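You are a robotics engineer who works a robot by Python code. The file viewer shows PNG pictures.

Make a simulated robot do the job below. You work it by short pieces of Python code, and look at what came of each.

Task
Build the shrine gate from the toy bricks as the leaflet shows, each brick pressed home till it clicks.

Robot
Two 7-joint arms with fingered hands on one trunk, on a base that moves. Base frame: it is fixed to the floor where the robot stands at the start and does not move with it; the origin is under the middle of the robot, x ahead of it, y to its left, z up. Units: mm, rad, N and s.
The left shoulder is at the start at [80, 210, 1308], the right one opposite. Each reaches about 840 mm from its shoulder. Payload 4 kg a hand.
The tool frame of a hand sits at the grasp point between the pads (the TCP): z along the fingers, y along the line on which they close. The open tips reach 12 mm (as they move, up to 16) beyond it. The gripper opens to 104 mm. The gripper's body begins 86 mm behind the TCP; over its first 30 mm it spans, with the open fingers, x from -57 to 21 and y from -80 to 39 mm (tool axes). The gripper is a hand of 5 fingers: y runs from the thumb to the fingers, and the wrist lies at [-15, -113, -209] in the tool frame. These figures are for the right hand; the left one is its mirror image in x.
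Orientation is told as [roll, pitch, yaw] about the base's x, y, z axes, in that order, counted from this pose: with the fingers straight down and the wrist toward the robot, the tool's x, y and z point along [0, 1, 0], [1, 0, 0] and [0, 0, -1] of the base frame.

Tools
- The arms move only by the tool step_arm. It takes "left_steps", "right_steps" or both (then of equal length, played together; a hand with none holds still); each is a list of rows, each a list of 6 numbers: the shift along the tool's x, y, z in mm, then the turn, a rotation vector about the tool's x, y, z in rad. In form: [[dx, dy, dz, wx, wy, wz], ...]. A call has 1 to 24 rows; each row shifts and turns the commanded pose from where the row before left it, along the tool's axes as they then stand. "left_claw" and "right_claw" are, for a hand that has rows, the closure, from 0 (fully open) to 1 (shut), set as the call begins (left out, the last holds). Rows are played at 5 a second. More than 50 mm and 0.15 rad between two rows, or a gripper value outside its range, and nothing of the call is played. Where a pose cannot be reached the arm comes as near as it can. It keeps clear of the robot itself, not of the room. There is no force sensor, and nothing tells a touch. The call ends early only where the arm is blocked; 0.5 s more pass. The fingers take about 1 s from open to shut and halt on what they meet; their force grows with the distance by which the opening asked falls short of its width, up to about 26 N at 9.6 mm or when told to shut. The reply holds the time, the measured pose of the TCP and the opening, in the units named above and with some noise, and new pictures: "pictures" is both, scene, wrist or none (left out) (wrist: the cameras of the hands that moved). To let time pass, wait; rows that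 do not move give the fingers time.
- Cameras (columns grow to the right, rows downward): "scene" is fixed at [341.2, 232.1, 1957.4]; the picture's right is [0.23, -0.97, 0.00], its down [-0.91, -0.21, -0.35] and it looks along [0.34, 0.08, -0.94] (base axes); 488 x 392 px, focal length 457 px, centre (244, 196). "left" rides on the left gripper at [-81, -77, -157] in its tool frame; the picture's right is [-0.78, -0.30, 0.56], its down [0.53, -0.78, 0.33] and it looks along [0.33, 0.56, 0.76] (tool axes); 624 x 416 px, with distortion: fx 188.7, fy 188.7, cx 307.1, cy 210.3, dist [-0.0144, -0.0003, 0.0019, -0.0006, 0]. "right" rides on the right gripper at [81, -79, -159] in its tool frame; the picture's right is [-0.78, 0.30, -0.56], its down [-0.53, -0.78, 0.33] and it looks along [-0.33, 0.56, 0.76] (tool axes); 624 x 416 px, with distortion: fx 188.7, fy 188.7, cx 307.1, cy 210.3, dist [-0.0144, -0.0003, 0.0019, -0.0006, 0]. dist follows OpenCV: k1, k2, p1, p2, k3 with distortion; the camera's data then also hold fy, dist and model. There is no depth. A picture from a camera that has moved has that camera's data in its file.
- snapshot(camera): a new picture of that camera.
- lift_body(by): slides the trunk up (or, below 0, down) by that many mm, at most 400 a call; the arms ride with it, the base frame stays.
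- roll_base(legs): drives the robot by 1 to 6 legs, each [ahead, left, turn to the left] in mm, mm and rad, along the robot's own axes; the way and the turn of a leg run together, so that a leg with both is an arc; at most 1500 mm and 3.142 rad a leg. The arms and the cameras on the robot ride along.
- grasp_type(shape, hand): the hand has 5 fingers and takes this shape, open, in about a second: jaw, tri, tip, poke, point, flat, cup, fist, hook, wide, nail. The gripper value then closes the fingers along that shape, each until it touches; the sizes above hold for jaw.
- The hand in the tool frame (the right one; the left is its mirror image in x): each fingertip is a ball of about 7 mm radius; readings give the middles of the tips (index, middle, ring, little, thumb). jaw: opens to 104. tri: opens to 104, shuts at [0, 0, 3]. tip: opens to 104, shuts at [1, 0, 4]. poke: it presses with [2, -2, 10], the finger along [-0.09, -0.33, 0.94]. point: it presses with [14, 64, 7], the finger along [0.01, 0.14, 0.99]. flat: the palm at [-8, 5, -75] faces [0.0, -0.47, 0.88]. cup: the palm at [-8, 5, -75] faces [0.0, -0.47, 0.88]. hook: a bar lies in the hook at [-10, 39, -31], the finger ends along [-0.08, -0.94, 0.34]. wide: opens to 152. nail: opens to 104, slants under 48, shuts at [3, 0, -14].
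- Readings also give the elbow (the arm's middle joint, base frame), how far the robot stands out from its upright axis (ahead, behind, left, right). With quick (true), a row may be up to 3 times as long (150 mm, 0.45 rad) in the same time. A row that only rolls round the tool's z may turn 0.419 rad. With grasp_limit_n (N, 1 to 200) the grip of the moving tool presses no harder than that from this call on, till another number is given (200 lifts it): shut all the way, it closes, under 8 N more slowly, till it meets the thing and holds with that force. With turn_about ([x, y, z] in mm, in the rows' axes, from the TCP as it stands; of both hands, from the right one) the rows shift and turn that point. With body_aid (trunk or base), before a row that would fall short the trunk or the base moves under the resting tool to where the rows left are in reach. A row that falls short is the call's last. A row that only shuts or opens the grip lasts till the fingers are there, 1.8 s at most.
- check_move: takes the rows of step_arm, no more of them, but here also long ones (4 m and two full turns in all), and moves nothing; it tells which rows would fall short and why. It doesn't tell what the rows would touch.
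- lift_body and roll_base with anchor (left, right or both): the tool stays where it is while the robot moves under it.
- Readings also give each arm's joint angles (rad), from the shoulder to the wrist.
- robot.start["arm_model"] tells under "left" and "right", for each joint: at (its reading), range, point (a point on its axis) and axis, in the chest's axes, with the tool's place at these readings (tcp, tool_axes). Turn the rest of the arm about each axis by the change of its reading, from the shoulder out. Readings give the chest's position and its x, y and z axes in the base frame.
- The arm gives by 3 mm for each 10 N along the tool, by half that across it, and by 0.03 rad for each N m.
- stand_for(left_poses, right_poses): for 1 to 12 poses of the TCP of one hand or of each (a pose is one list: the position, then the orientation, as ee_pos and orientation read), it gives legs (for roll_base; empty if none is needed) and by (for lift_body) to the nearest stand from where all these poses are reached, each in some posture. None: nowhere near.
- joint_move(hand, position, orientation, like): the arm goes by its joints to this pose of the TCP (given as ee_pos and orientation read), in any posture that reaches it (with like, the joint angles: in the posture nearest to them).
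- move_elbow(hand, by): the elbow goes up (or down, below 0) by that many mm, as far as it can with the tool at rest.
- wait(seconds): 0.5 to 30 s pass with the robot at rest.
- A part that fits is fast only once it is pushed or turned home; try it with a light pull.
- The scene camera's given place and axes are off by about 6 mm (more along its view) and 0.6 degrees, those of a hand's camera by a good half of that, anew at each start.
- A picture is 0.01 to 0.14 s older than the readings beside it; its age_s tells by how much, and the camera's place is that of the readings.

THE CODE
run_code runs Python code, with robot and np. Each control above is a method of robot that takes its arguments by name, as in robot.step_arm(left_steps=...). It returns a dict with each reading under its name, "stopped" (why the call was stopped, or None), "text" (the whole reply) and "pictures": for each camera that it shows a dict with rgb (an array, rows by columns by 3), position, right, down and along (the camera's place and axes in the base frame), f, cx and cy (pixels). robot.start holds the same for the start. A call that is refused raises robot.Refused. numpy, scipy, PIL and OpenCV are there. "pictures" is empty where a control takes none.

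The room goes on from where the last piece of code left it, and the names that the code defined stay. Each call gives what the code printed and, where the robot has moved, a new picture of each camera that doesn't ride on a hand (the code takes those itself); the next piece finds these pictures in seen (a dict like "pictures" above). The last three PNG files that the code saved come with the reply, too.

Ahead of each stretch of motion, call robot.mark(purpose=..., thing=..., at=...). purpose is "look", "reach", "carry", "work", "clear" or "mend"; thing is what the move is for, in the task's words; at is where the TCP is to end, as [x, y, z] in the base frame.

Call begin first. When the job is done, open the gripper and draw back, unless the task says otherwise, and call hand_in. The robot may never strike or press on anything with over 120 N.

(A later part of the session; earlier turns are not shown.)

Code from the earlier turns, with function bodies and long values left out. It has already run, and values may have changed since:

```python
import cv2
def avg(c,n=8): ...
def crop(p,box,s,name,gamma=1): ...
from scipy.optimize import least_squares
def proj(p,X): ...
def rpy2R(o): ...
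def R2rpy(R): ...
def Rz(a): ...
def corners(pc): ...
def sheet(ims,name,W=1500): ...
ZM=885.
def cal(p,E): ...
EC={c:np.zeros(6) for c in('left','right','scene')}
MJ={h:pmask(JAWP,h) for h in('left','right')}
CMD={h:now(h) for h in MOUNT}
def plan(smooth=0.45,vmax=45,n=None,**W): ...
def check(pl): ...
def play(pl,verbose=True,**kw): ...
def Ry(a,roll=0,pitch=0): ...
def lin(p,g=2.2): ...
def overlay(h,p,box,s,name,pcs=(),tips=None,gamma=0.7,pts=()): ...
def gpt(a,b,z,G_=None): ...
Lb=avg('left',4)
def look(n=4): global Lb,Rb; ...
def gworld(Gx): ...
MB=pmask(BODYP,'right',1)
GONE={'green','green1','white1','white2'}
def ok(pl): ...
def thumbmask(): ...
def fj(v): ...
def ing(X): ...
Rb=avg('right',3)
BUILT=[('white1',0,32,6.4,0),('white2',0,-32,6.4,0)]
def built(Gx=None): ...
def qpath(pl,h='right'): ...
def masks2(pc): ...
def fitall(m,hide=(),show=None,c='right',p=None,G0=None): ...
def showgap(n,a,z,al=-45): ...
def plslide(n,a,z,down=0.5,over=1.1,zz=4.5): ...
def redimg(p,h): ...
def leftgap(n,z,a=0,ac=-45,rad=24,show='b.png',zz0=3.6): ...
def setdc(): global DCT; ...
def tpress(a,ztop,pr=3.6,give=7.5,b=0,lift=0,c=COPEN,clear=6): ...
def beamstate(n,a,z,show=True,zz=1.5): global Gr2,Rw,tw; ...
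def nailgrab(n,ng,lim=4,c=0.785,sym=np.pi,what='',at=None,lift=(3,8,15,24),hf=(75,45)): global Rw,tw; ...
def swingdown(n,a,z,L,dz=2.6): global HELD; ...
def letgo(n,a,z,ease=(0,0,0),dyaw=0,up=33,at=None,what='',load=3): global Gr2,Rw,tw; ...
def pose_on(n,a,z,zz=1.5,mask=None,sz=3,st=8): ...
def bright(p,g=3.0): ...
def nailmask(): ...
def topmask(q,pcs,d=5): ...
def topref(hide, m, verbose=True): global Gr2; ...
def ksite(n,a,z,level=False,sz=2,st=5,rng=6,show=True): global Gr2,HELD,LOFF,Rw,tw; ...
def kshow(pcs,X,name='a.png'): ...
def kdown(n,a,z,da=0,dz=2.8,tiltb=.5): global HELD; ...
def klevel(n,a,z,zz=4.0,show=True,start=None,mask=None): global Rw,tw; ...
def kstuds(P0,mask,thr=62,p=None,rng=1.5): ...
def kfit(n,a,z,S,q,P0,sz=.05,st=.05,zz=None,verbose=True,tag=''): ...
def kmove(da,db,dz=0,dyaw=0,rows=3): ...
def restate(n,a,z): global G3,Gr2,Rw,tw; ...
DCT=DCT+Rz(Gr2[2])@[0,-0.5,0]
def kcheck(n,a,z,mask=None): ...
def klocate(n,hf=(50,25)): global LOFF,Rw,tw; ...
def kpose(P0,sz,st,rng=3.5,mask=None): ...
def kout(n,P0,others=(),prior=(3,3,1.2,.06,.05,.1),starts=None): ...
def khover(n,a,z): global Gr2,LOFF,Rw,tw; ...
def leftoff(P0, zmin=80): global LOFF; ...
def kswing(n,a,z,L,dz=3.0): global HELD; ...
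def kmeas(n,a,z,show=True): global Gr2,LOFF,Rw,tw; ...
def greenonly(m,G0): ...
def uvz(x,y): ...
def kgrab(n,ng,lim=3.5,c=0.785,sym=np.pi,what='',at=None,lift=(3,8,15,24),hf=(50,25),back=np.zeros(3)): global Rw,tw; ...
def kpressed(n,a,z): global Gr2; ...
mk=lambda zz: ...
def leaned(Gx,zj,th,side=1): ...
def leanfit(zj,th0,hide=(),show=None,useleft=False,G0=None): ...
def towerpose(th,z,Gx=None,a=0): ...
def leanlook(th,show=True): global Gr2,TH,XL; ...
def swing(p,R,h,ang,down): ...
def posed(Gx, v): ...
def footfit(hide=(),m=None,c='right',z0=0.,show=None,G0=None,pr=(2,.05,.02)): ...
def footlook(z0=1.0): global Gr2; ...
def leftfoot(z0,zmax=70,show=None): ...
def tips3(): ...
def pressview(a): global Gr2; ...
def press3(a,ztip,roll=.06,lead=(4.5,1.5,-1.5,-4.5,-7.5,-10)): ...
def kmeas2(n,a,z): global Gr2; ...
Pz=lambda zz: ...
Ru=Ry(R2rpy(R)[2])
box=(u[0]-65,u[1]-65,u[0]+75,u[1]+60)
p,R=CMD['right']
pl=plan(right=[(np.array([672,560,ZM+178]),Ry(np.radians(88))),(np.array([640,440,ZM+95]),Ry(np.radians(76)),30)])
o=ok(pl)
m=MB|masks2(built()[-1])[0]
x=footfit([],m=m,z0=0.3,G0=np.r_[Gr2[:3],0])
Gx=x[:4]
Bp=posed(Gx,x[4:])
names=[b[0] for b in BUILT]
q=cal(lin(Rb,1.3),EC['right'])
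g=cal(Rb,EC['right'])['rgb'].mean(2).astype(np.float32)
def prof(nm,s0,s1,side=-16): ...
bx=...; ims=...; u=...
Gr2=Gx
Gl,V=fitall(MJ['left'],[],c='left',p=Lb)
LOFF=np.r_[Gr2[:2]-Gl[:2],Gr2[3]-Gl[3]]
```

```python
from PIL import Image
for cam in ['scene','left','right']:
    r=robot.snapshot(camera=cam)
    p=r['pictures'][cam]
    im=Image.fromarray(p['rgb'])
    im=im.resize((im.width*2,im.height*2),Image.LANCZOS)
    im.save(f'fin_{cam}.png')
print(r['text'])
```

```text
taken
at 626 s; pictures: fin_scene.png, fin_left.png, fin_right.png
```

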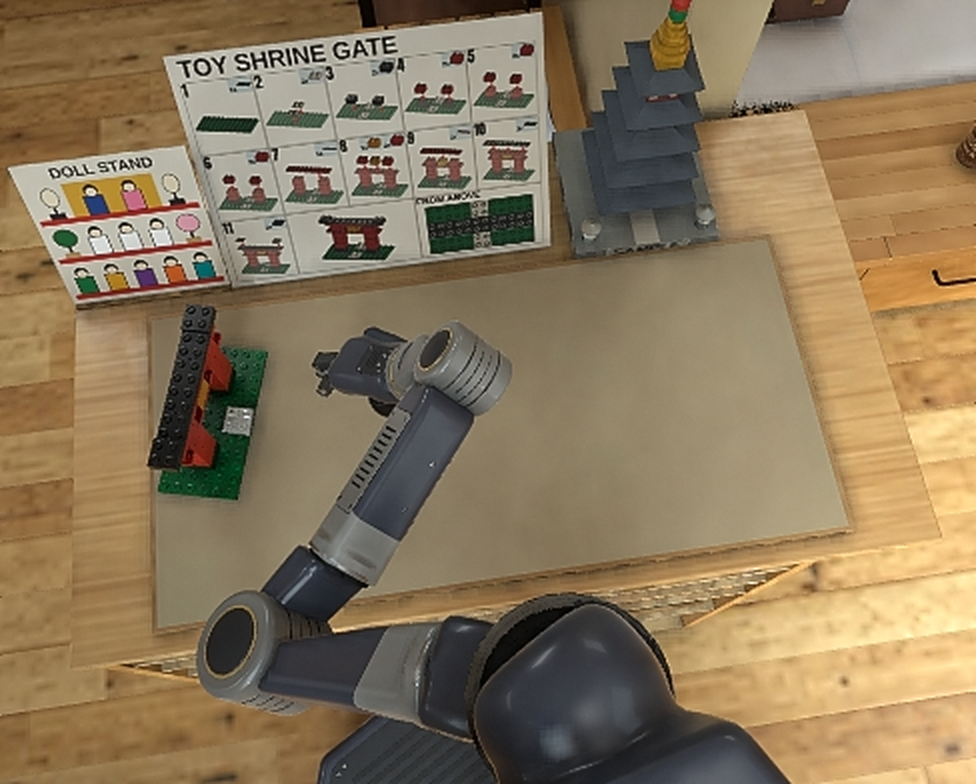

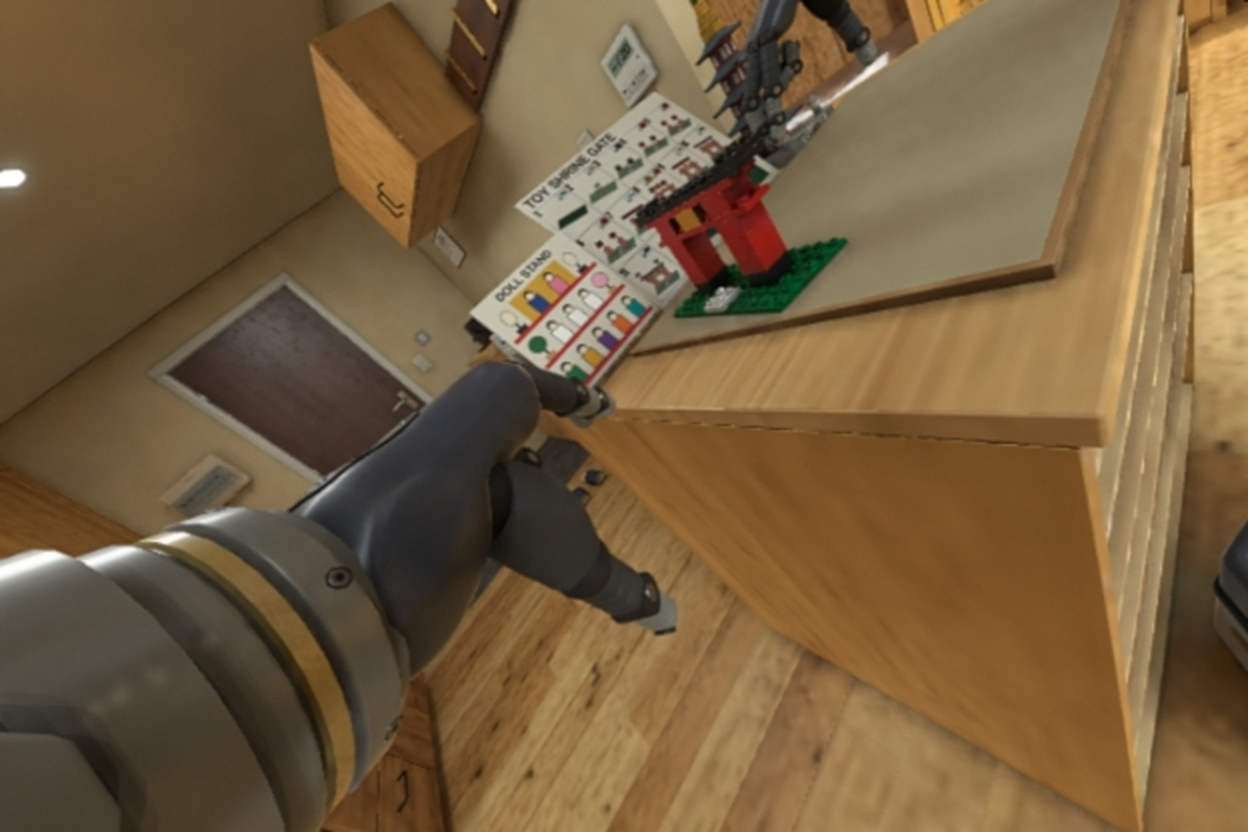

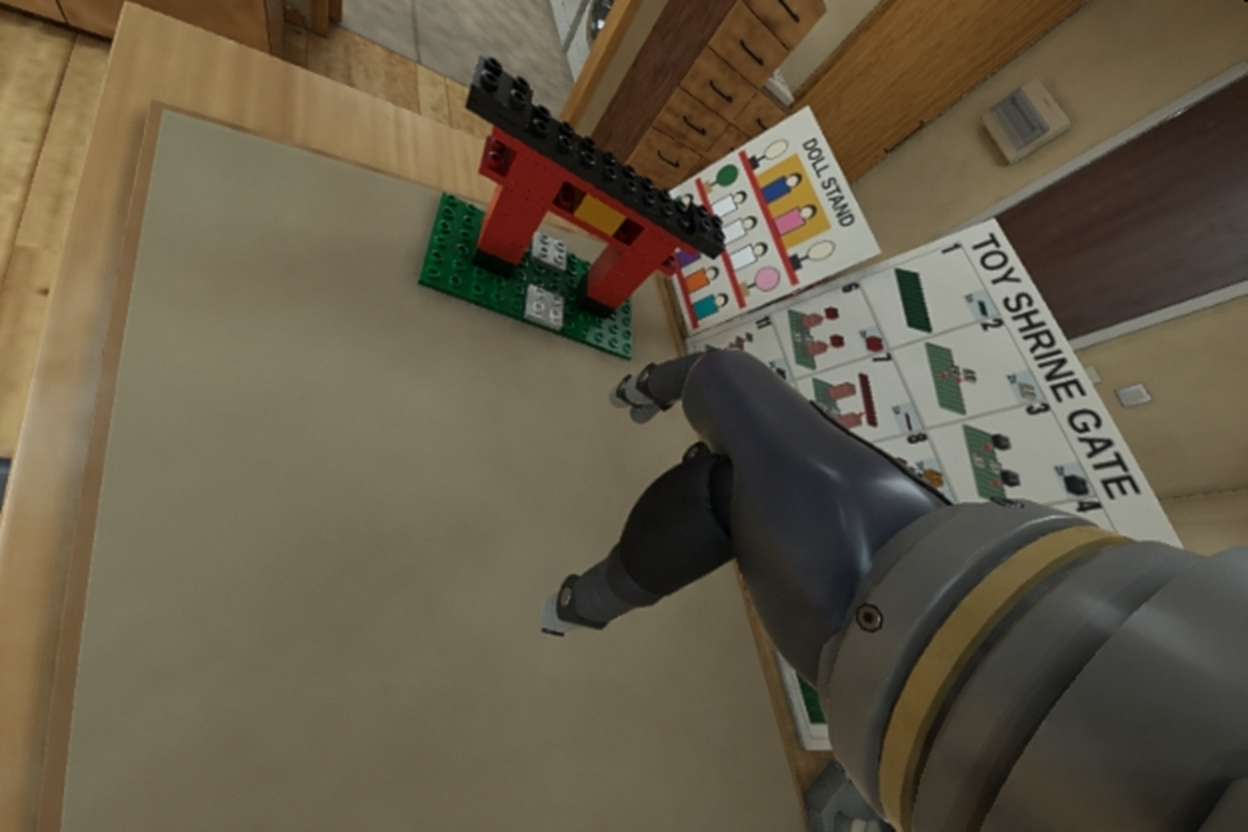

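```python
def avgsnap(cam,n=10):
    acc=None
    for i in range(n):
        p=robot.snapshot(camera=cam)['pictures'][cam]
        a=p['rgb'].astype(float)
        acc=a if acc is None else acc+a
    return acc/n,p
aR,pR=avgsnap('right',12)
aL,pL=avgsnap('left',12)
aS,pS=avgsnap('scene',8)
def crop(a,x0,y0,x1,y1,s,g=1.0):
    c=np.clip(a[y0:y1,x0:x1]/255.,0,1)**g*255
    im=Image.fromarray(c.astype(np.uint8))
    return im.resize((im.width*s,im.height*s),Image.BICUBIC)
crop(aR,200,15,380,190,6,0.55).save('z_r.png')
crop(aL,305,55,435,170,8,0.55).save('z_l.png')
crop(aS,100,85,285,150,7,0.8).save('z_s.png')
```

```text
at 635 s; pictures: z_r.png, z_l.png, z_s.png
```

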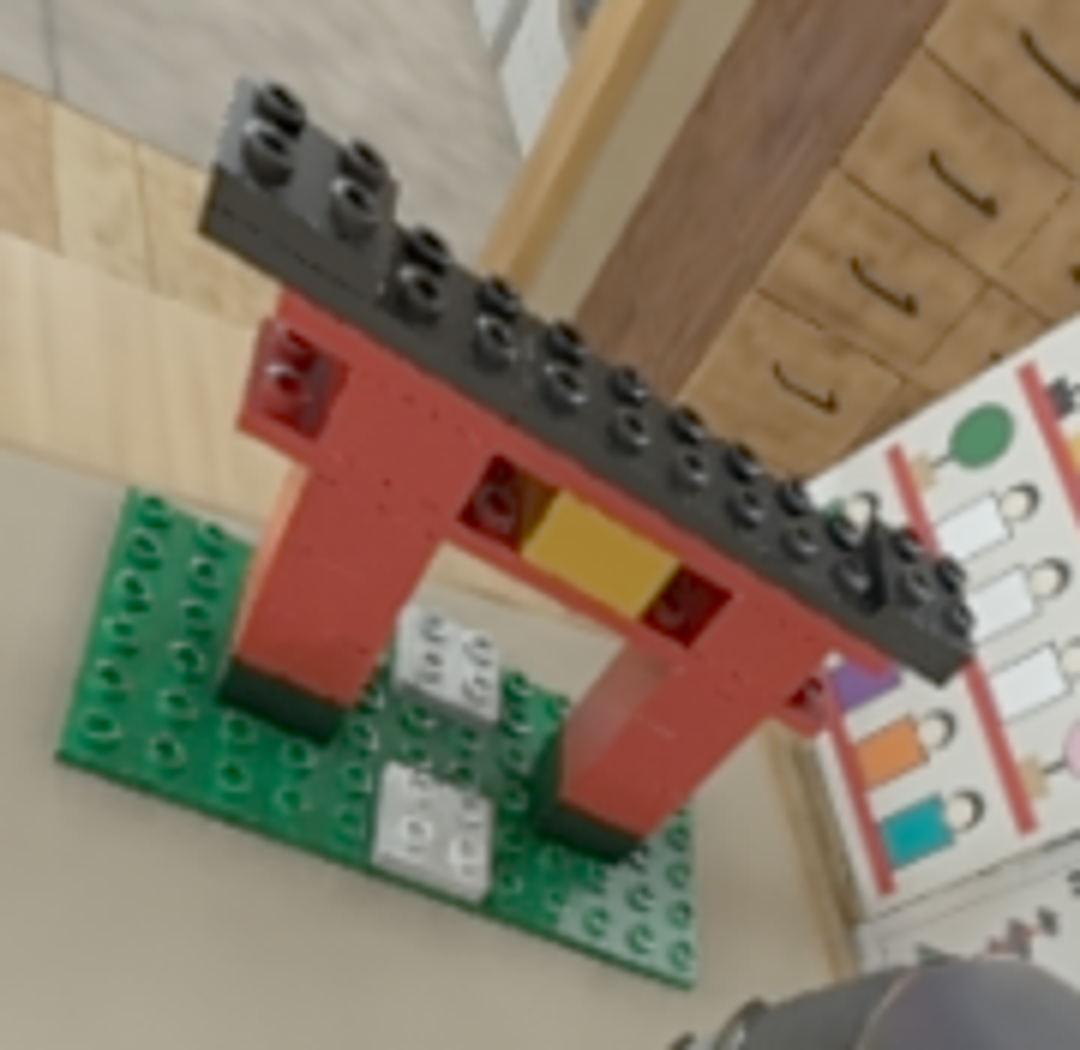

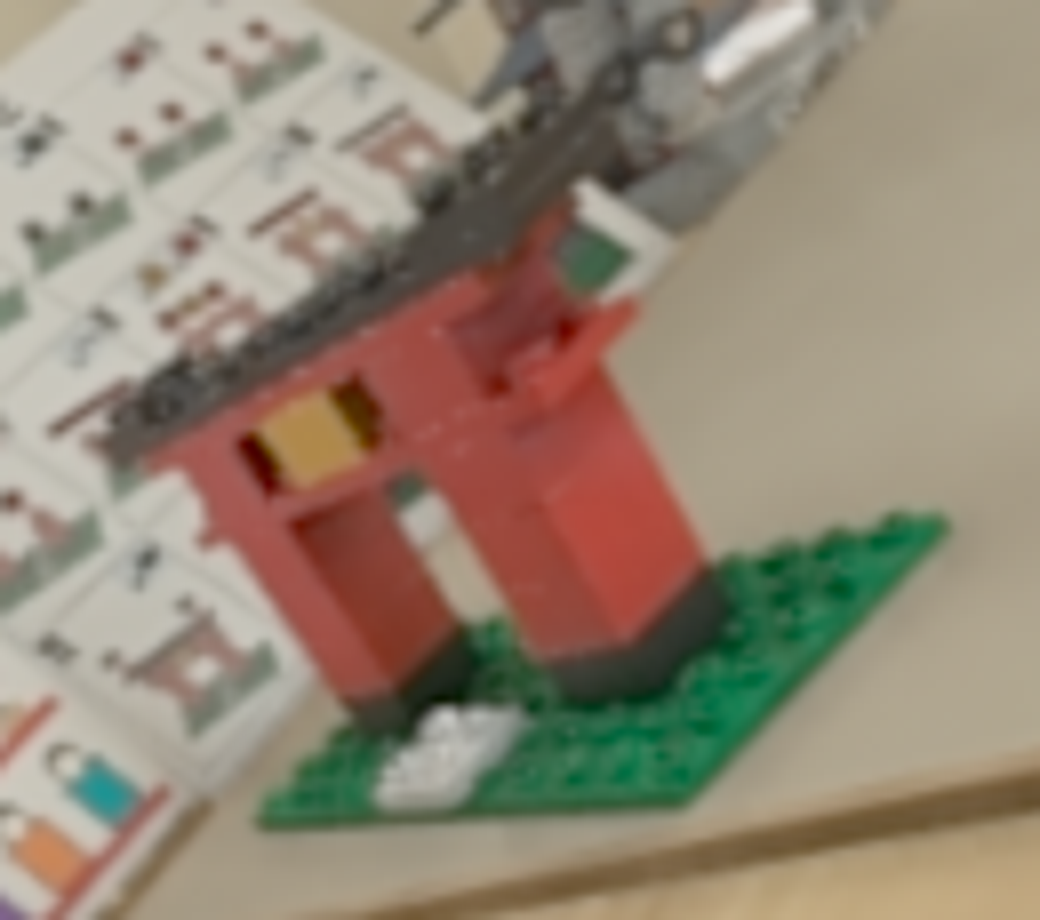

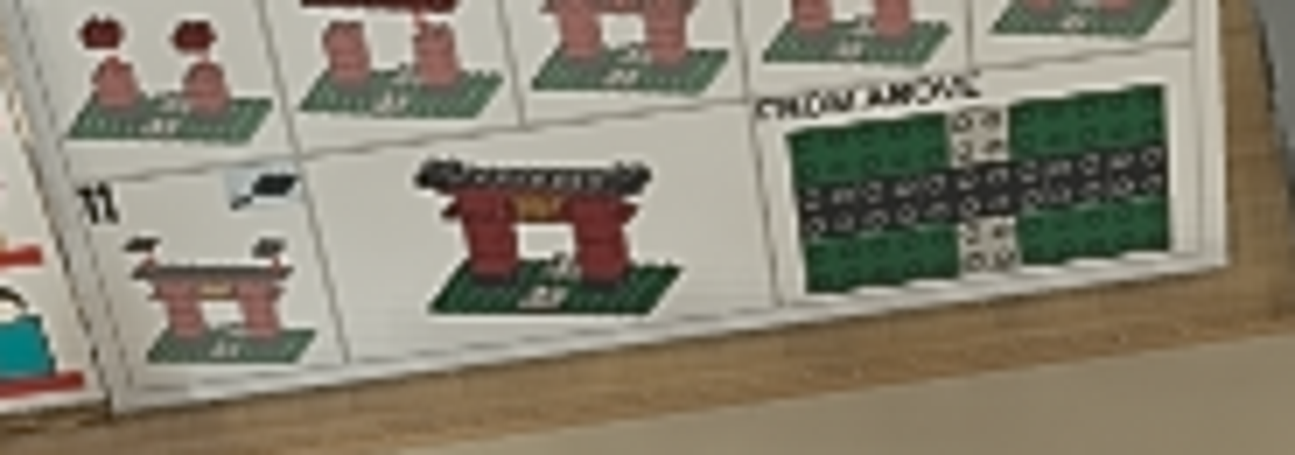

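```python
import inspect
Rp=rpy2R([0,0,Gr2[2]+np.pi/2])
print(Rp.round(3))
H=gpt(-80,0,ZM+154,Gr2)+DCT*[1,1,0]
pl=plan(right=[(np.array([600,485,ZM+165]),rpy2R([0,0,np.radians(83)]),40),(gpt(-80,-35,ZM+172,Gr2),Rp,36),(H+[0,0,8],Rp,18),(H,Rp,8)],smooth=0.4)
for p_,R_ in pl['right']: print(ing(p_),np.degrees(R2rpy(R_)).round(1))
print(check(pl))
```

```text
[[-0.992 -0.129  0.   ]
 [-0.129  0.992  0.   ]
 [ 0.     0.    -1.   ]]
[   3.48 -203.67  100.23] [ 0.   0.  76.6]
[  -9.22 -184.97  126.52] [ 0.   0.  79.2]
[ -23.56 -163.24  154.77] [ 0.   0.  82.2]
[ -37.56 -134.48  165.65] [ 0.   0.  85.8]
[ -51.39 -102.1   167.55] [ 0.   0.  89.6]
[-65.49 -69.03 169.43] [ 0.   0.  93.4]
[-77.58 -38.62 170.4 ] [ 0.   0.  96.7]
[-80.44 -18.91 166.69] [ 0.   0.  97.4]
[-80.85  -3.94 161.43] [ 0.   0.  97.4]
[-80.94  -0.61 155.01] [ 0.   0.  97.4]
[-80.94  -0.61 153.37] [ 0.   0.  97.4]
every row is in reach
right fingertips at the last pose, as now bent (base frame): [[510.0, 690.0, 1047.0], [527.0, 693.0, 1046.0], [553.0, 630.0, 1106.0], [564.0, 630.0, 1112.0], [535.0, 575.0, 1048.0]]
at 637 s; pictures: scene
```

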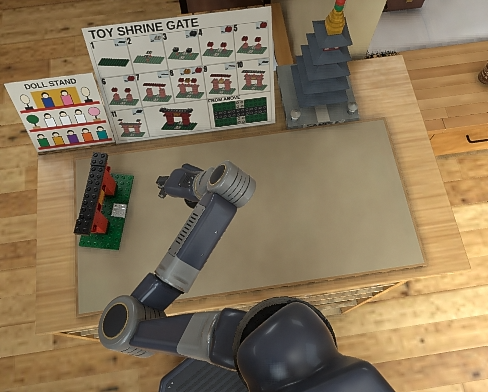

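```python
robot.mark(purpose='reach',thing='black 2x2 plate at the near end of the roof',at=H.round().tolist())
r=play(pl,right_claw=0.96); print(r['right_fingertips'])
pressview(-80)
```

```text
t640.4 right at [ 529.85  634.54 1051.21] rpy [ 0.01 -0.32 97.44] err [3.17 0.34 1.8 ] [0.31 0.05 0.01] w 5.1 q [-0.93  1.13  1.31  1.61 -0.49 -1.65 -1.26]
["right joints allow a turn about the tool's z of: [3.316, -2.443]"]
[[9.5, 7.4, 2.4], [-9.9, 8.0, 3.1], [-24.6, -7.6, -57.8], [-36.1, -8.0, -64.6], [0.0, -6.4, 2.1]]
right green [608.014 644.749   0.127   0.23 ] lift 0.15 +- 0.28 lean -0.19 pitch 0.25 cost 0.207
[[-88.36   7.13 153.21]
 [-68.96   7.8  152.51]
 [-78.81  -6.64 153.43]]
at 640 s; pictures: scene, a.png
```

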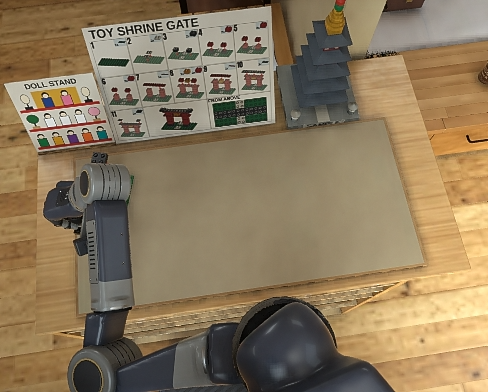

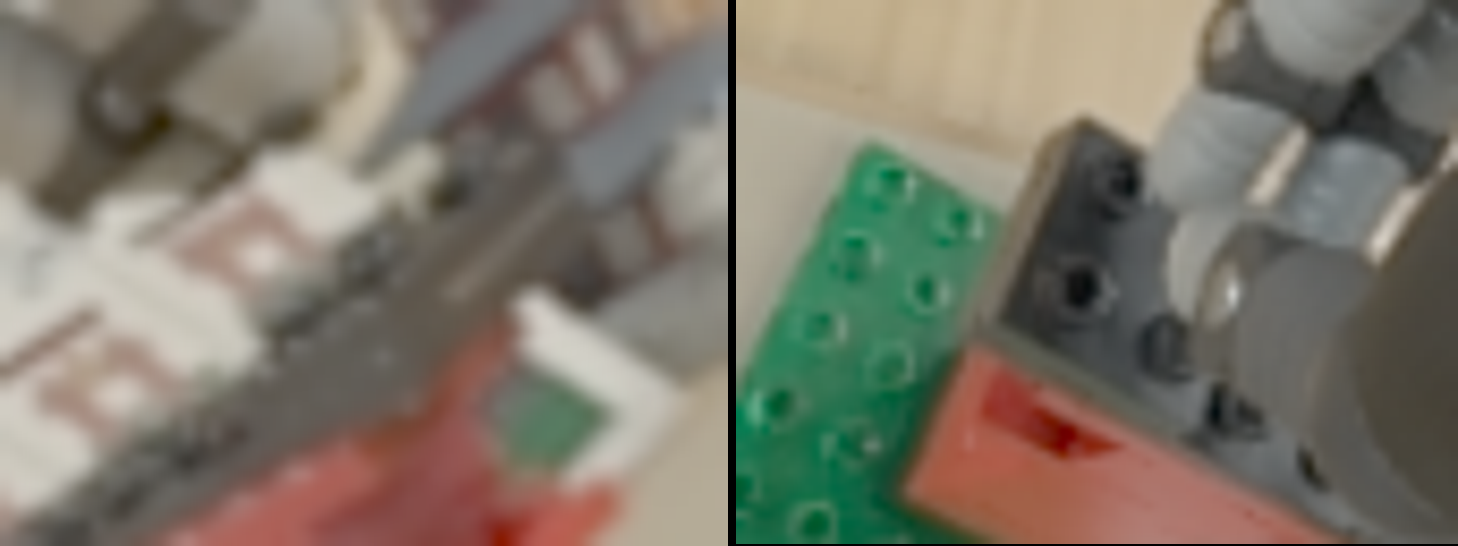

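```python
Lb0=Lb; Rb0=Rb
robot.mark(purpose='work',thing='black 2x2 plate at the near end of the roof',at=gpt(-80,0,ZM+140,Gr2).round().tolist())
r=press3(-79.6,140.3,roll=.08)
pressview(-80)
```

```text
t642.1 right at [ 527.72  635.03 1037.86] rpy [-0.44 -5.58 97.24] err [ 1.82  1.62 11.3 ] [ 1.05 -0.3  -0.22] w 3.8 q [-0.96  1.08  1.38  1.66 -0.36 -1.6  -1.31]
["right joints allow a turn about the tool's z of: [3.665, -2.094]"]
[[8.3, 6.9, 3.6], [-8.3, 8.1, 3.3], [-25.6, -8.2, -55.5], [-35.3, -9.1, -62.5], [-0.2, -11.2, 2.9]]
right green [608.579 644.433   0.127   0.46 ] lift 0.53 +- 0.17 lean 0.09 pitch 0.11 cost 0.238
[[-89.66   8.15 139.02]
 [-73.06   9.29 139.56]
 [-81.18  -9.95 138.02]]
at 642 s; pictures: scene, a.png
```

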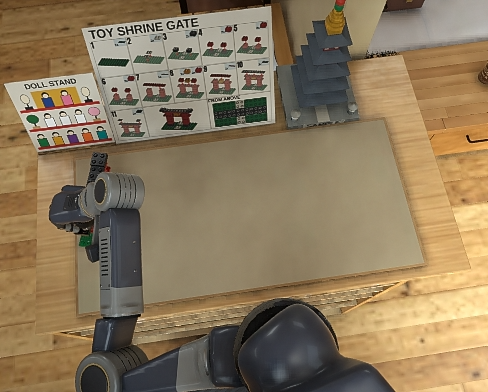

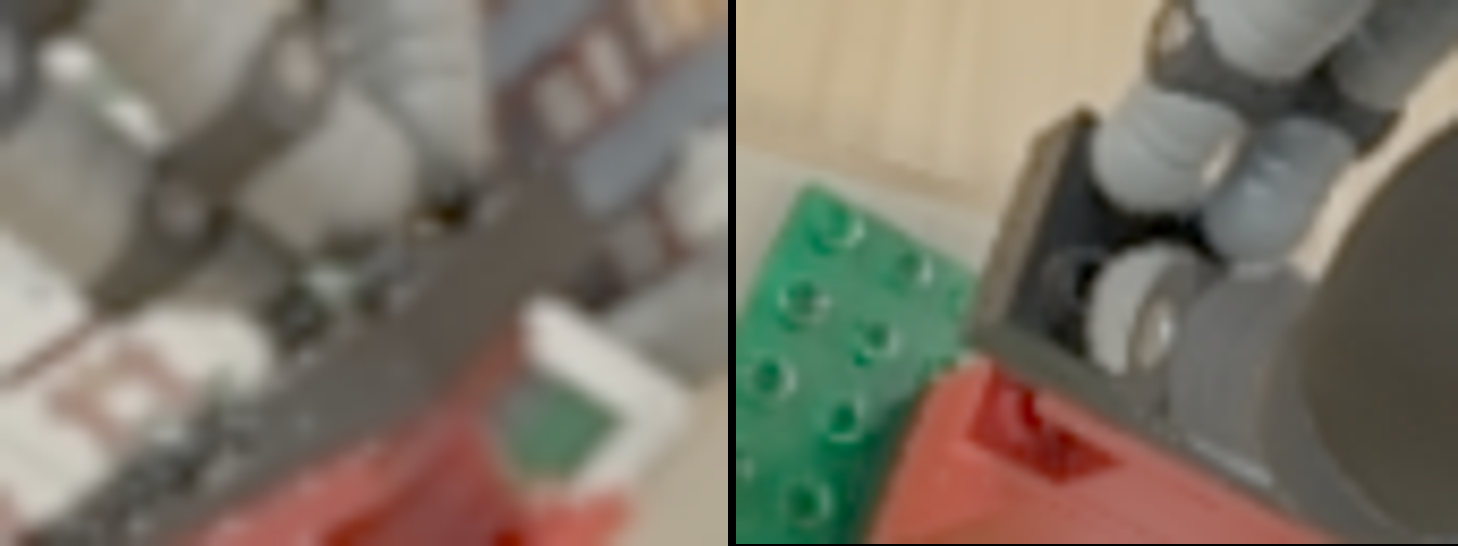

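```python
p,R=CMD['right']
robot.mark(purpose='clear',thing='black 2x2 plate at the near end of the roof',at=(p+[0,0,32]).round().tolist())
r=play({'right':[(p+[0,0,d],R) for d in (4,9,15,23,32)]}); print(r['right_fingertips'])
pressview(-80)
def lv(Pic):
    p=dict(Pic); p['position']=p['position']+LOFF; X=gpt(-80,0,ZM+124,Gr2); u=proj(cal(p,EC['left']),X).round().astype(int); box=(u[0]-30,u[1]-22,u[0]+26,u[1]+20)
    return overlay('left',p,box,13,None,[],gamma=.45)
sheet([lv(Lb0),lv(Lb)],'b.png',W=1500)
```

```text
t643.5 right at [ 525.85  633.66 1058.58] rpy [-0.11 -4.45 97.38] err [-0.06  0.25  0.01] [-0.12 -0.12 -0.06] w 3.8 q [-0.95  1.14  1.34  1.67 -0.43 -1.66 -1.3 ]
["right joints allow a turn about the tool's z of: [3.665, -2.094]"]
[[9.4, 10.1, 3.6], [-10.1, 10.1, 4.0], [-25.6, -8.2, -55.5], [-35.3, -9.1, -62.5], [-0.6, -9.0, 2.6]]
right green [607.359 644.451   0.127  -1.088] lift 0.05 +- 0.23 lean -0.02 pitch 0.34 cost 0.228
[[-91.63   9.95 161.43]
 [-72.13  10.01 161.07]
 [-81.6   -9.16 160.96]]
at 644 s; pictures: scene, a.png, b.png
```

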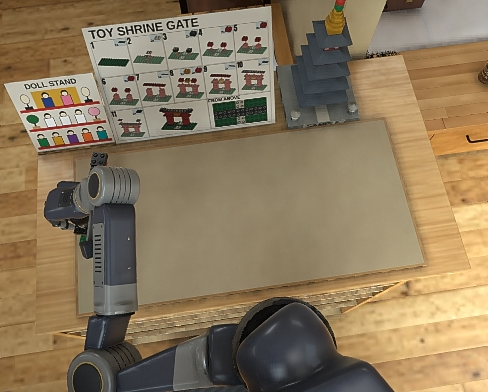

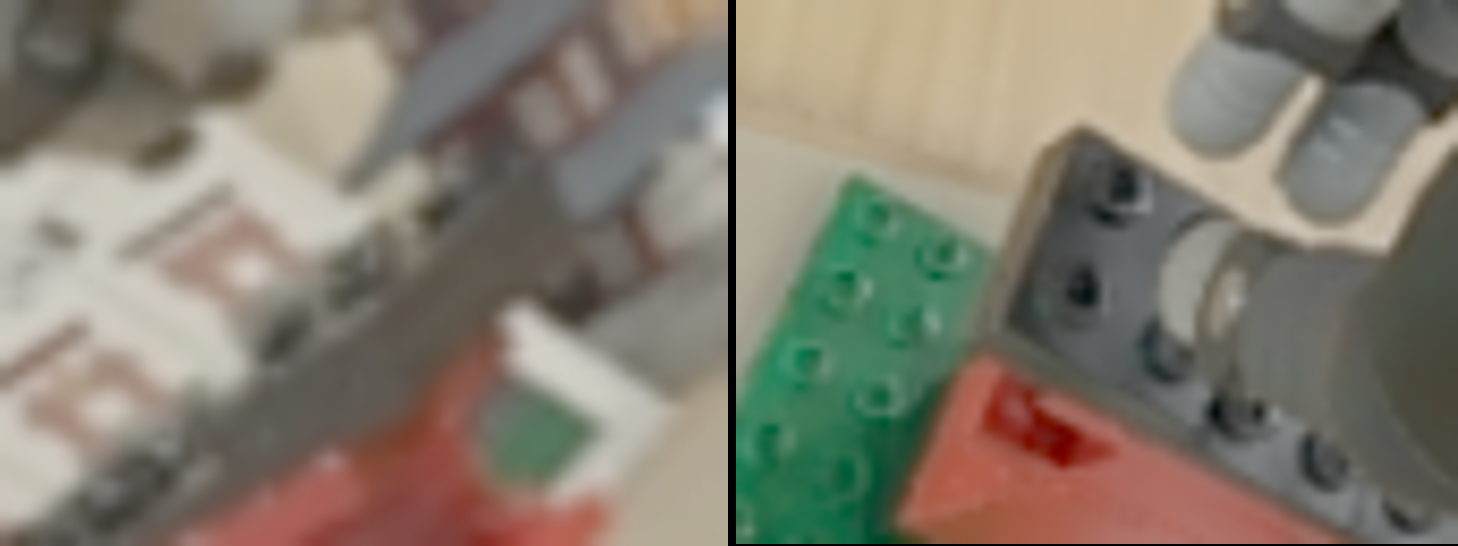

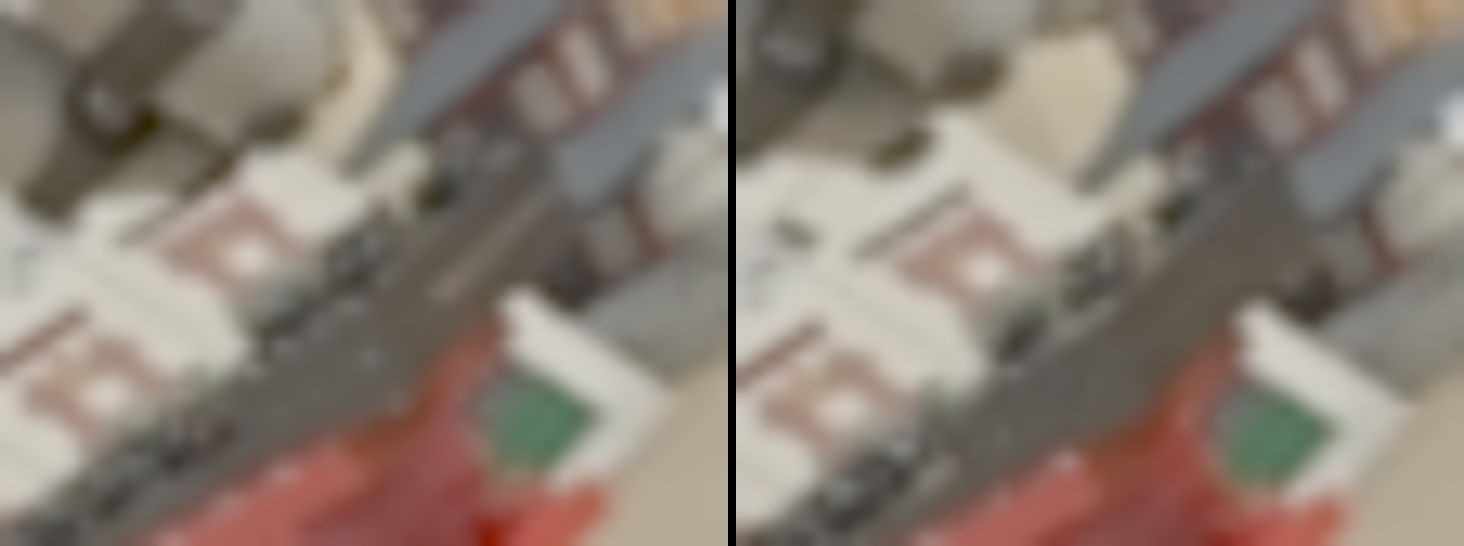

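```python
aL2,pL=avgsnap('left',24); aR2,pR=avgsnap('right',16)
def cr2(a,x0,y0,x1,y1,s,lo,hi):
    c=np.clip((a[y0:y1,x0:x1]-lo)/(hi-lo),0,1)**0.7*255
    im=Image.fromarray(c.astype(np.uint8)); return im.resize((im.width*s,im.height*s),Image.BICUBIC)
cr2(aL2,312,62,402,152,12,0,170).save('z_l.png')
cr2(aL2,312,62,392,122,14,5,70).save('z_l2.png')
crop(aR2,160,130,400,340,5,0.55).save('z_r.png')
```

```text
at 644 s; pictures: z_l.png, z_l2.png, z_r.png
```

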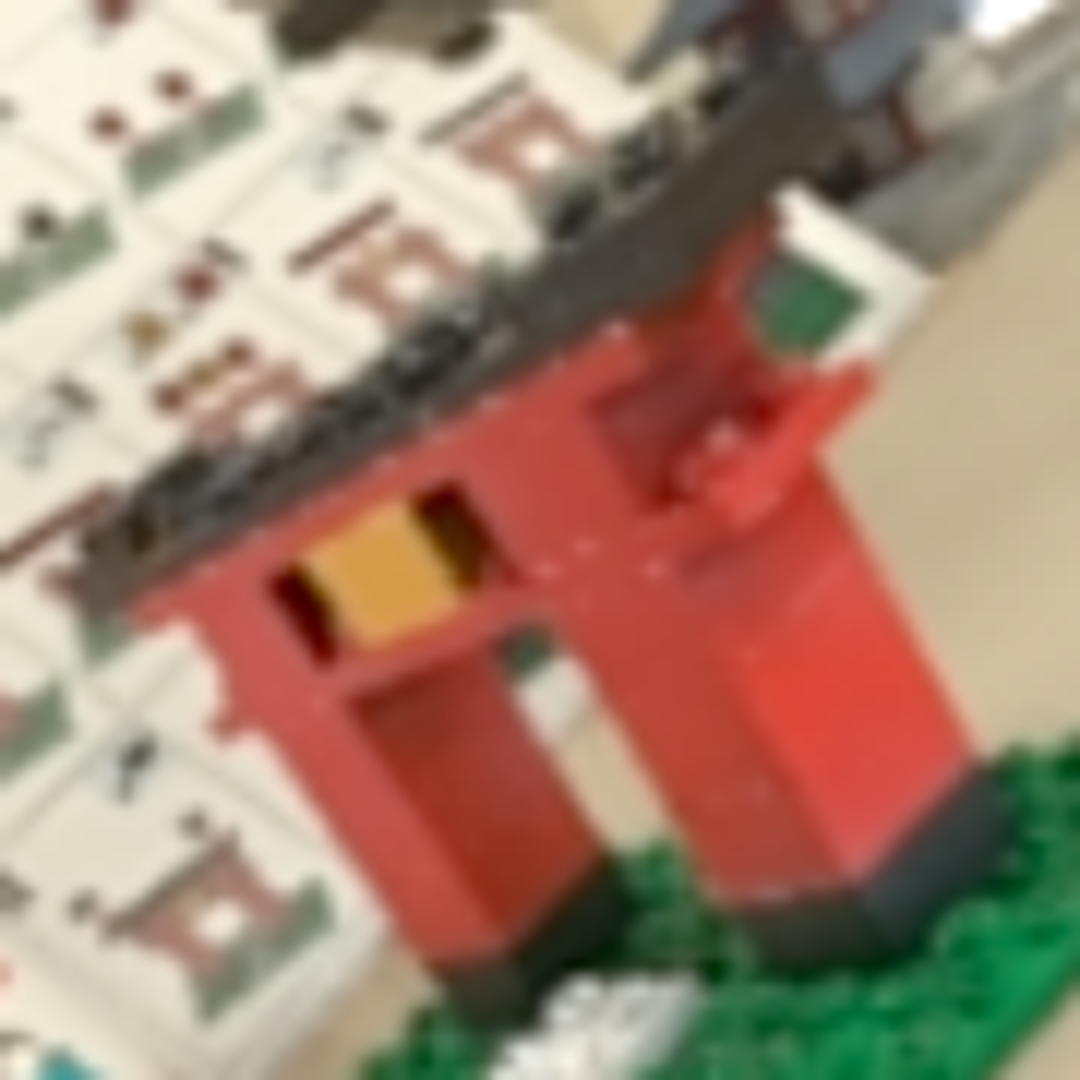

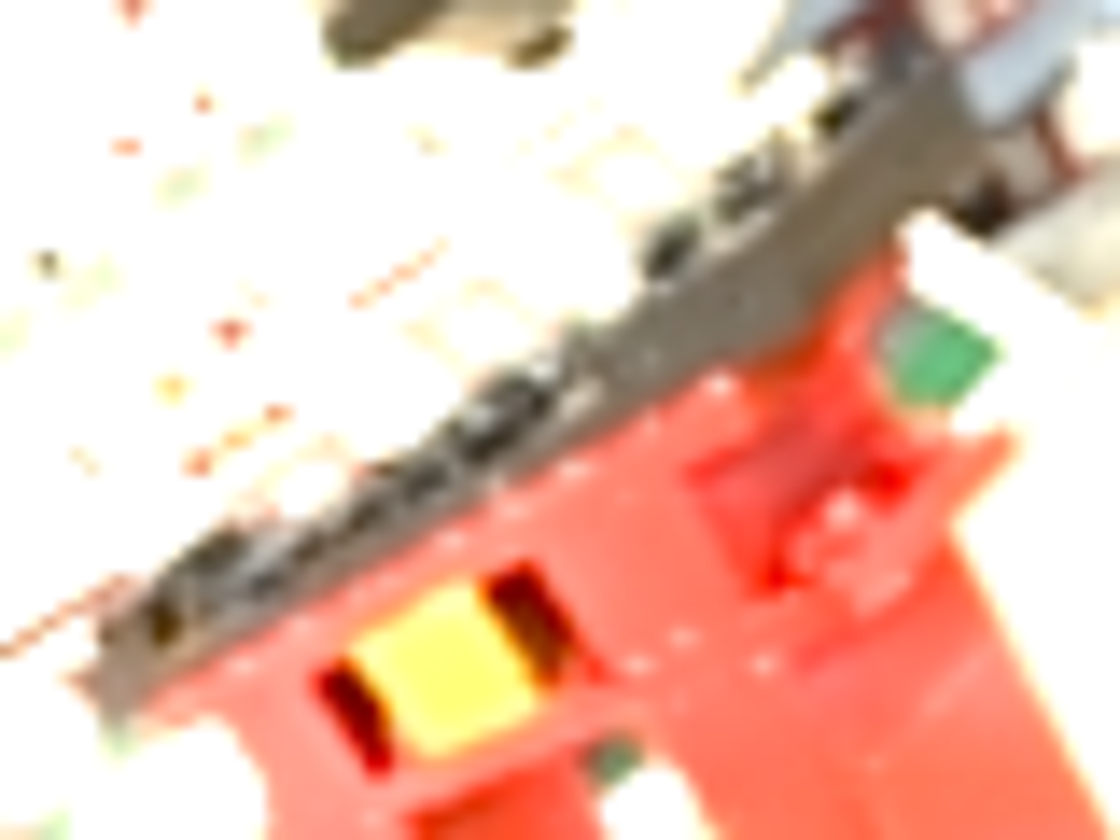

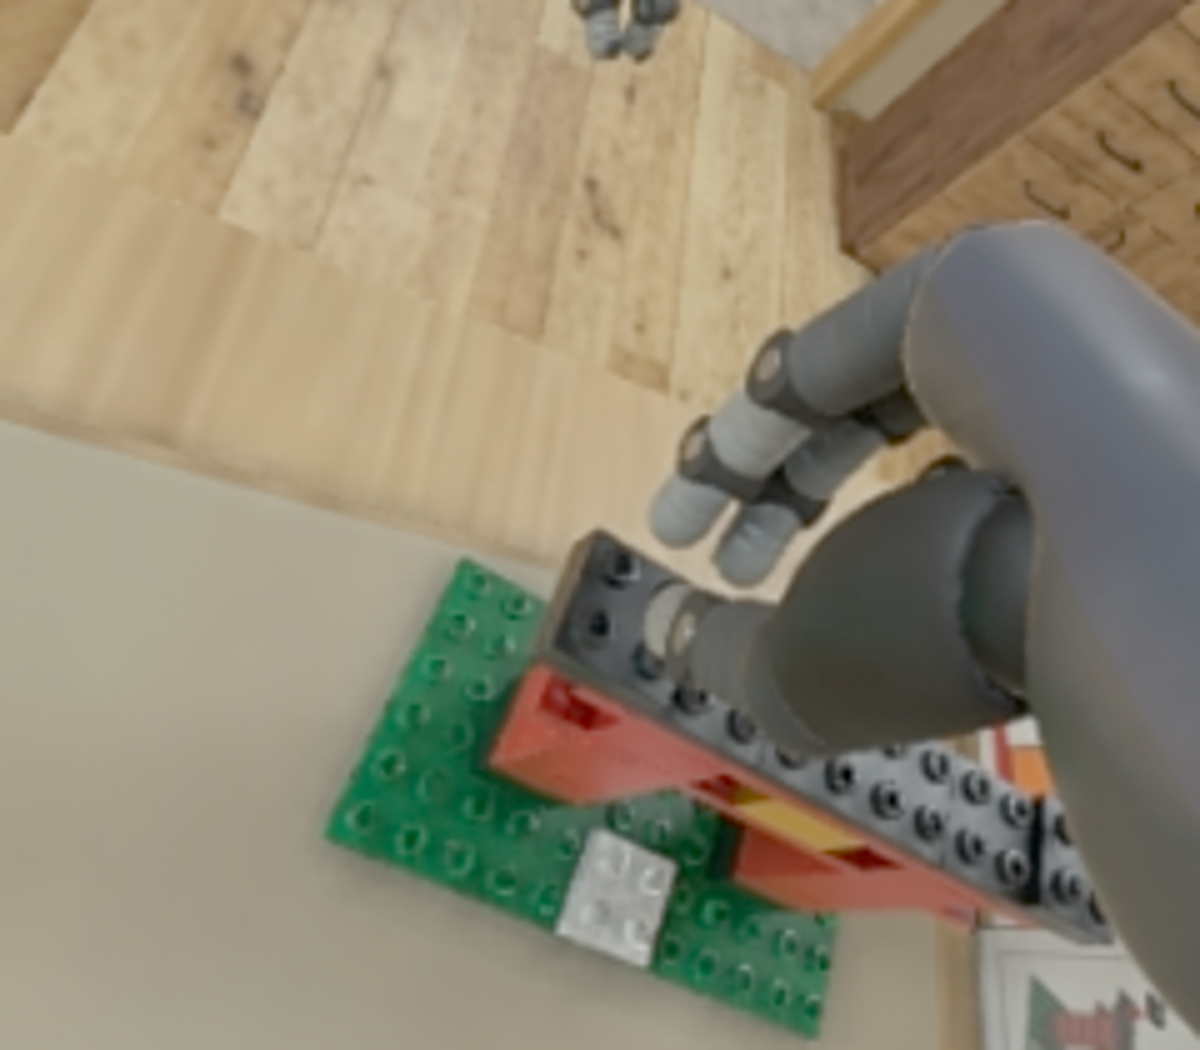

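```python
import cv2
from scipy.ndimage import map_coordinates, gaussian_filter
def camq(P):
    q=dict(P); q['position']=q['position']+LOFF; return cal(q,EC['left'])
q0,q1=camq(Lb0),camq(Lb)
I0=np.asarray(Lb0['rgb'],float); I1=aL2
print(I0.shape,(Lb['position']-Lb0['position']).round(2))
I0s=gaussian_filter(I0,(.6,.6,0)); I1s=gaussian_filter(I1,(.6,.6,0))
def shift(uv,h=4):
    yy,xx=np.mgrid[-h:h+1,-h:h+1]; A=np.stack([map_coordinates(I0s[...,c],[yy+uv[1],xx+uv[0]],order=3) for c in range(3)])
    def f(v): return (np.stack([map_coordinates(I1s[...,c],[yy+uv[1]+v[1],xx+uv[0]+v[0]],order=3) for c in range(3)])*v[2]-A).ravel()
    s=least_squares(f,[-.3,1,1],loss='soft_l1',f_scale=3); return s.x[:2]
pts={'green near-left corner':(-96,48,0),'green far-left corner':(96,48,0),'green near-right corner':(-96,-48,0),'white':(0,40,5),
 'near foot top, front':(-64,16,11),'near foot top, inner':(-32,16,11),'far foot top, inner':(32,16,11),'far foot top, outer':(64,16,11),
 'gold near':(16,16,98),'gold far':(-16,16,98),'beam1 near':(-80,-16,85),'opening top far':(32,16,80)}
for k,(a_,b_,z_) in pts.items():
    X=gpt(a_,b_,ZM+z_,Gr2); u0=proj(q0,X); u1=proj(q1,X); s=shift(u0); up=proj(q1,X+[0,0,1])-u1
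    d=s-(u1-u0); print(k.ljust(26),u0.round(0),'shift',s.round(2),'rest',d.round(2),'as height %.2f mm'%(d@up/(up@up)))
```

```text
(416, 624, 3) [ 0.3  1.5 -0.8]
green near-left corner     [391. 156.] shift [0.22 0.05] rest [-0.05  1.12] as height -1.86 mm
green far-left corner      [337. 159.] shift [-0.03  0.1 ] rest [-0.08  0.83] as height -1.74 mm
green near-right corner    [424. 121.] shift [0.14 0.08] rest [-0.11  1.2 ] as height -2.05 mm
white                      [360. 154.] shift [0.38 0.05] rest [0.24 0.92] as height -2.13 mm
near foot top, front       [386. 141.] shift [-0.32  0.32] rest [-0.53  1.34] as height -1.86 mm
near foot top, inner       [375. 143.] shift [0.19 0.09] rest [0.02 1.04] as height -1.98 mm
far foot top, inner        [357. 146.] shift [-0.08  0.12] rest [-0.18  0.96] as height -1.75 mm
far foot top, outer        [349. 147.] shift [0.05 0.13] rest [-0.03  0.91] as height -1.95 mm
gold near                  [340. 112.] shift [-0.1   0.05] rest [-0.19  1.01] as height -1.53 mm
gold far                   [348. 108.] shift [-0.01 -0.  ] rest [-0.13  1.04] as height -1.54 mm
beam1 near                 [385.  92.] shift [-0.06  0.2 ] rest [-0.29  1.42] as height -1.88 mm
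opening top far            [341. 121.] shift [0.16 0.21] rest [0.08 1.12] as height -2.15 mm
at 644 s; pictures: none, as the robot has not moved
```

```python
p,R=CMD['right']; Re=rpy2R([0,0,np.radians(80)]); E=np.array([620,455,ZM+115])
pl=plan(right=[(gpt(-76,-45,ZM+180,Gr2),Rp,35),(np.array([590,490,ZM+165]),rpy2R([0,0,np.radians(85)]),42),(E,Re,35)],smooth=0.45)
print([ing(a_).round().tolist() for a_,_ in pl['right']]); o=check(pl); print(o[:60])
if o.startswith('every'):
    robot.mark(purpose='clear',thing='shrine gate',at=E.round().tolist())
    r=play(pl,right_claw=0.0)
    aR,pR=avgsnap('right',20); look(12)
    u=proj(cal(Rb,EC['right']),gpt(0,0,ZM+70,Gr2)).round().astype(int); print(u)
    crop(aR,max(0,u[0]-95),max(0,u[1]-100),u[0]+95,u[1]+80,6,0.5).save('z_r.png')
    x=footfit([],m=MB,z0=0.5)
```

```text
[[-82.0, -5.0, 166.0], [-79.0, -26.0, 174.0], [-71.0, -58.0, 178.0], [-59.0, -92.0, 174.0], [-46.0, -127.0, 169.0], [-34.0, -155.0, 158.0], [-22.0, -174.0, 136.0], [-13.0, -187.0, 119.0], [-11.0, -190.0, 116.0]]
every row is in reach
right fingertips at the last pose, as 
t645.8 right at [ 622.27  455.   1009.96] rpy [-0.02  0.04 79.95] err [ 2.27  0.   -0.45] [-0.05 -0.01 -0.05] w 98.7 q [-0.68  0.98  1.54  1.94 -0.35 -1.82 -1.52]
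["right joints allow a turn about the tool's z of: [4.189, -1.571]"]
[299 139]
right green [607.784 644.944   0.129  -0.945] lift 1.18 +- 0.07 lean 0.13 pitch -0.21 cost 0.453
at 646 s; pictures: scene, z_r.png
```

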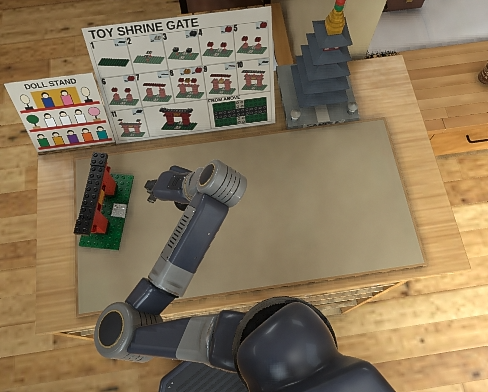

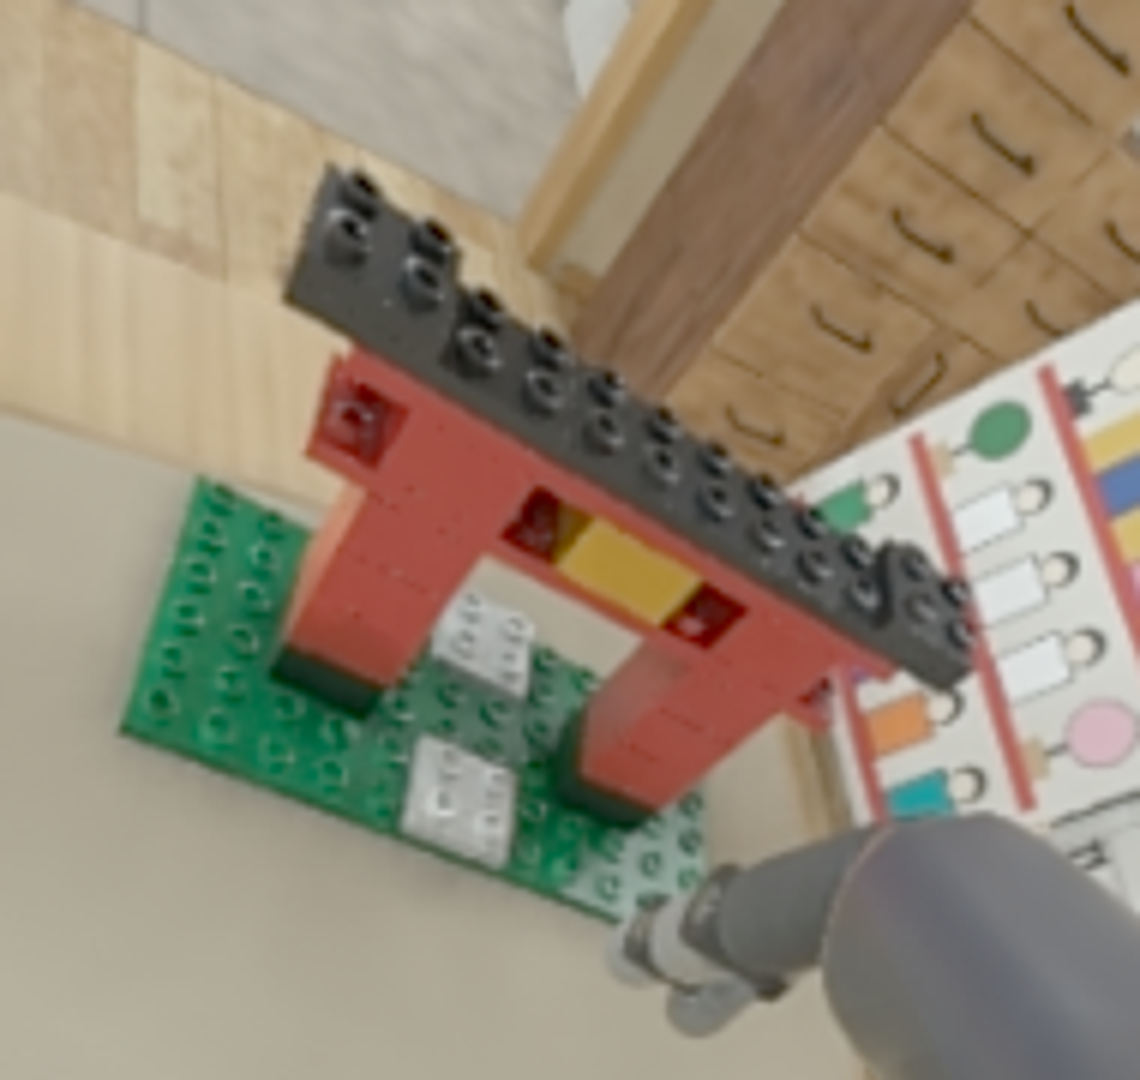

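```python
look(24)
m=np.zeros(Rb['rgb'].shape[:2],np.uint8)
x0,y0=u[0]-95,u[1]-100
poly=np.array([(590,930),(640,880),(720,850),(860,805),(980,800),(1140,900),(1140,1080),(660,1080),(590,990)])/6+[x0,y0]
cv2.fillPoly(m,[poly.round().astype(np.int32)],1); m=m.astype(bool)|MB
Gr2,V=fitall(m); print(Gr2.round(3),V.rms)
for z0 in (0,1.2): x=footfit([],m=m,z0=z0,show='a.png')
Gl,V=fitall(masks2(built()[-2])[1],[],c='left',p=Lb); LOFF=np.r_[Gr2[:2]-Gl[:2],Gr2[3]-Gl[3]]
for z0 in (0,1.2): leftfoot(z0)
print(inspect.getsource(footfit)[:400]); print(BUILT)
```

```text
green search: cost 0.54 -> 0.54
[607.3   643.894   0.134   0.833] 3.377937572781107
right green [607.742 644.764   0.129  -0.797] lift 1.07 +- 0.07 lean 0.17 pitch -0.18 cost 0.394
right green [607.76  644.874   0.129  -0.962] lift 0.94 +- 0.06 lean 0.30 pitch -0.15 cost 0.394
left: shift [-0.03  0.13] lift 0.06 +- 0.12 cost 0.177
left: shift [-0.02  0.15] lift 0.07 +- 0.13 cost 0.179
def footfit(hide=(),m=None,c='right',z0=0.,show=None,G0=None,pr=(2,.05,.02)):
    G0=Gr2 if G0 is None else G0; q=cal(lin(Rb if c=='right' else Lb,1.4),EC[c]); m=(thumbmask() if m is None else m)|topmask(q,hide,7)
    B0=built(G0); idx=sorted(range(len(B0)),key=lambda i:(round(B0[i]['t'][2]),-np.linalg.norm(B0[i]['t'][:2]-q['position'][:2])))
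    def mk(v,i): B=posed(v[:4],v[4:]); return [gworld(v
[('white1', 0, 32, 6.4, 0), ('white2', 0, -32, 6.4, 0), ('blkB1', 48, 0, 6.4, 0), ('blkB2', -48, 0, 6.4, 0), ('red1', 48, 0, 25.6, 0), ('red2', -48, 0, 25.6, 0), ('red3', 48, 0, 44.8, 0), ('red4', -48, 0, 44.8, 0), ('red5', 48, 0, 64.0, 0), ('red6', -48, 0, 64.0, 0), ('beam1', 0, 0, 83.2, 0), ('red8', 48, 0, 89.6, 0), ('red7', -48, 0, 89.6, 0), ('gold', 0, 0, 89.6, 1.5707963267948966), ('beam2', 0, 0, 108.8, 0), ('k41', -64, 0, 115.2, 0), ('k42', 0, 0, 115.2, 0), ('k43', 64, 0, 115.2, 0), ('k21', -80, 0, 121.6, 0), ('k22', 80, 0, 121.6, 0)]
at 646 s; pictures: a.png
```

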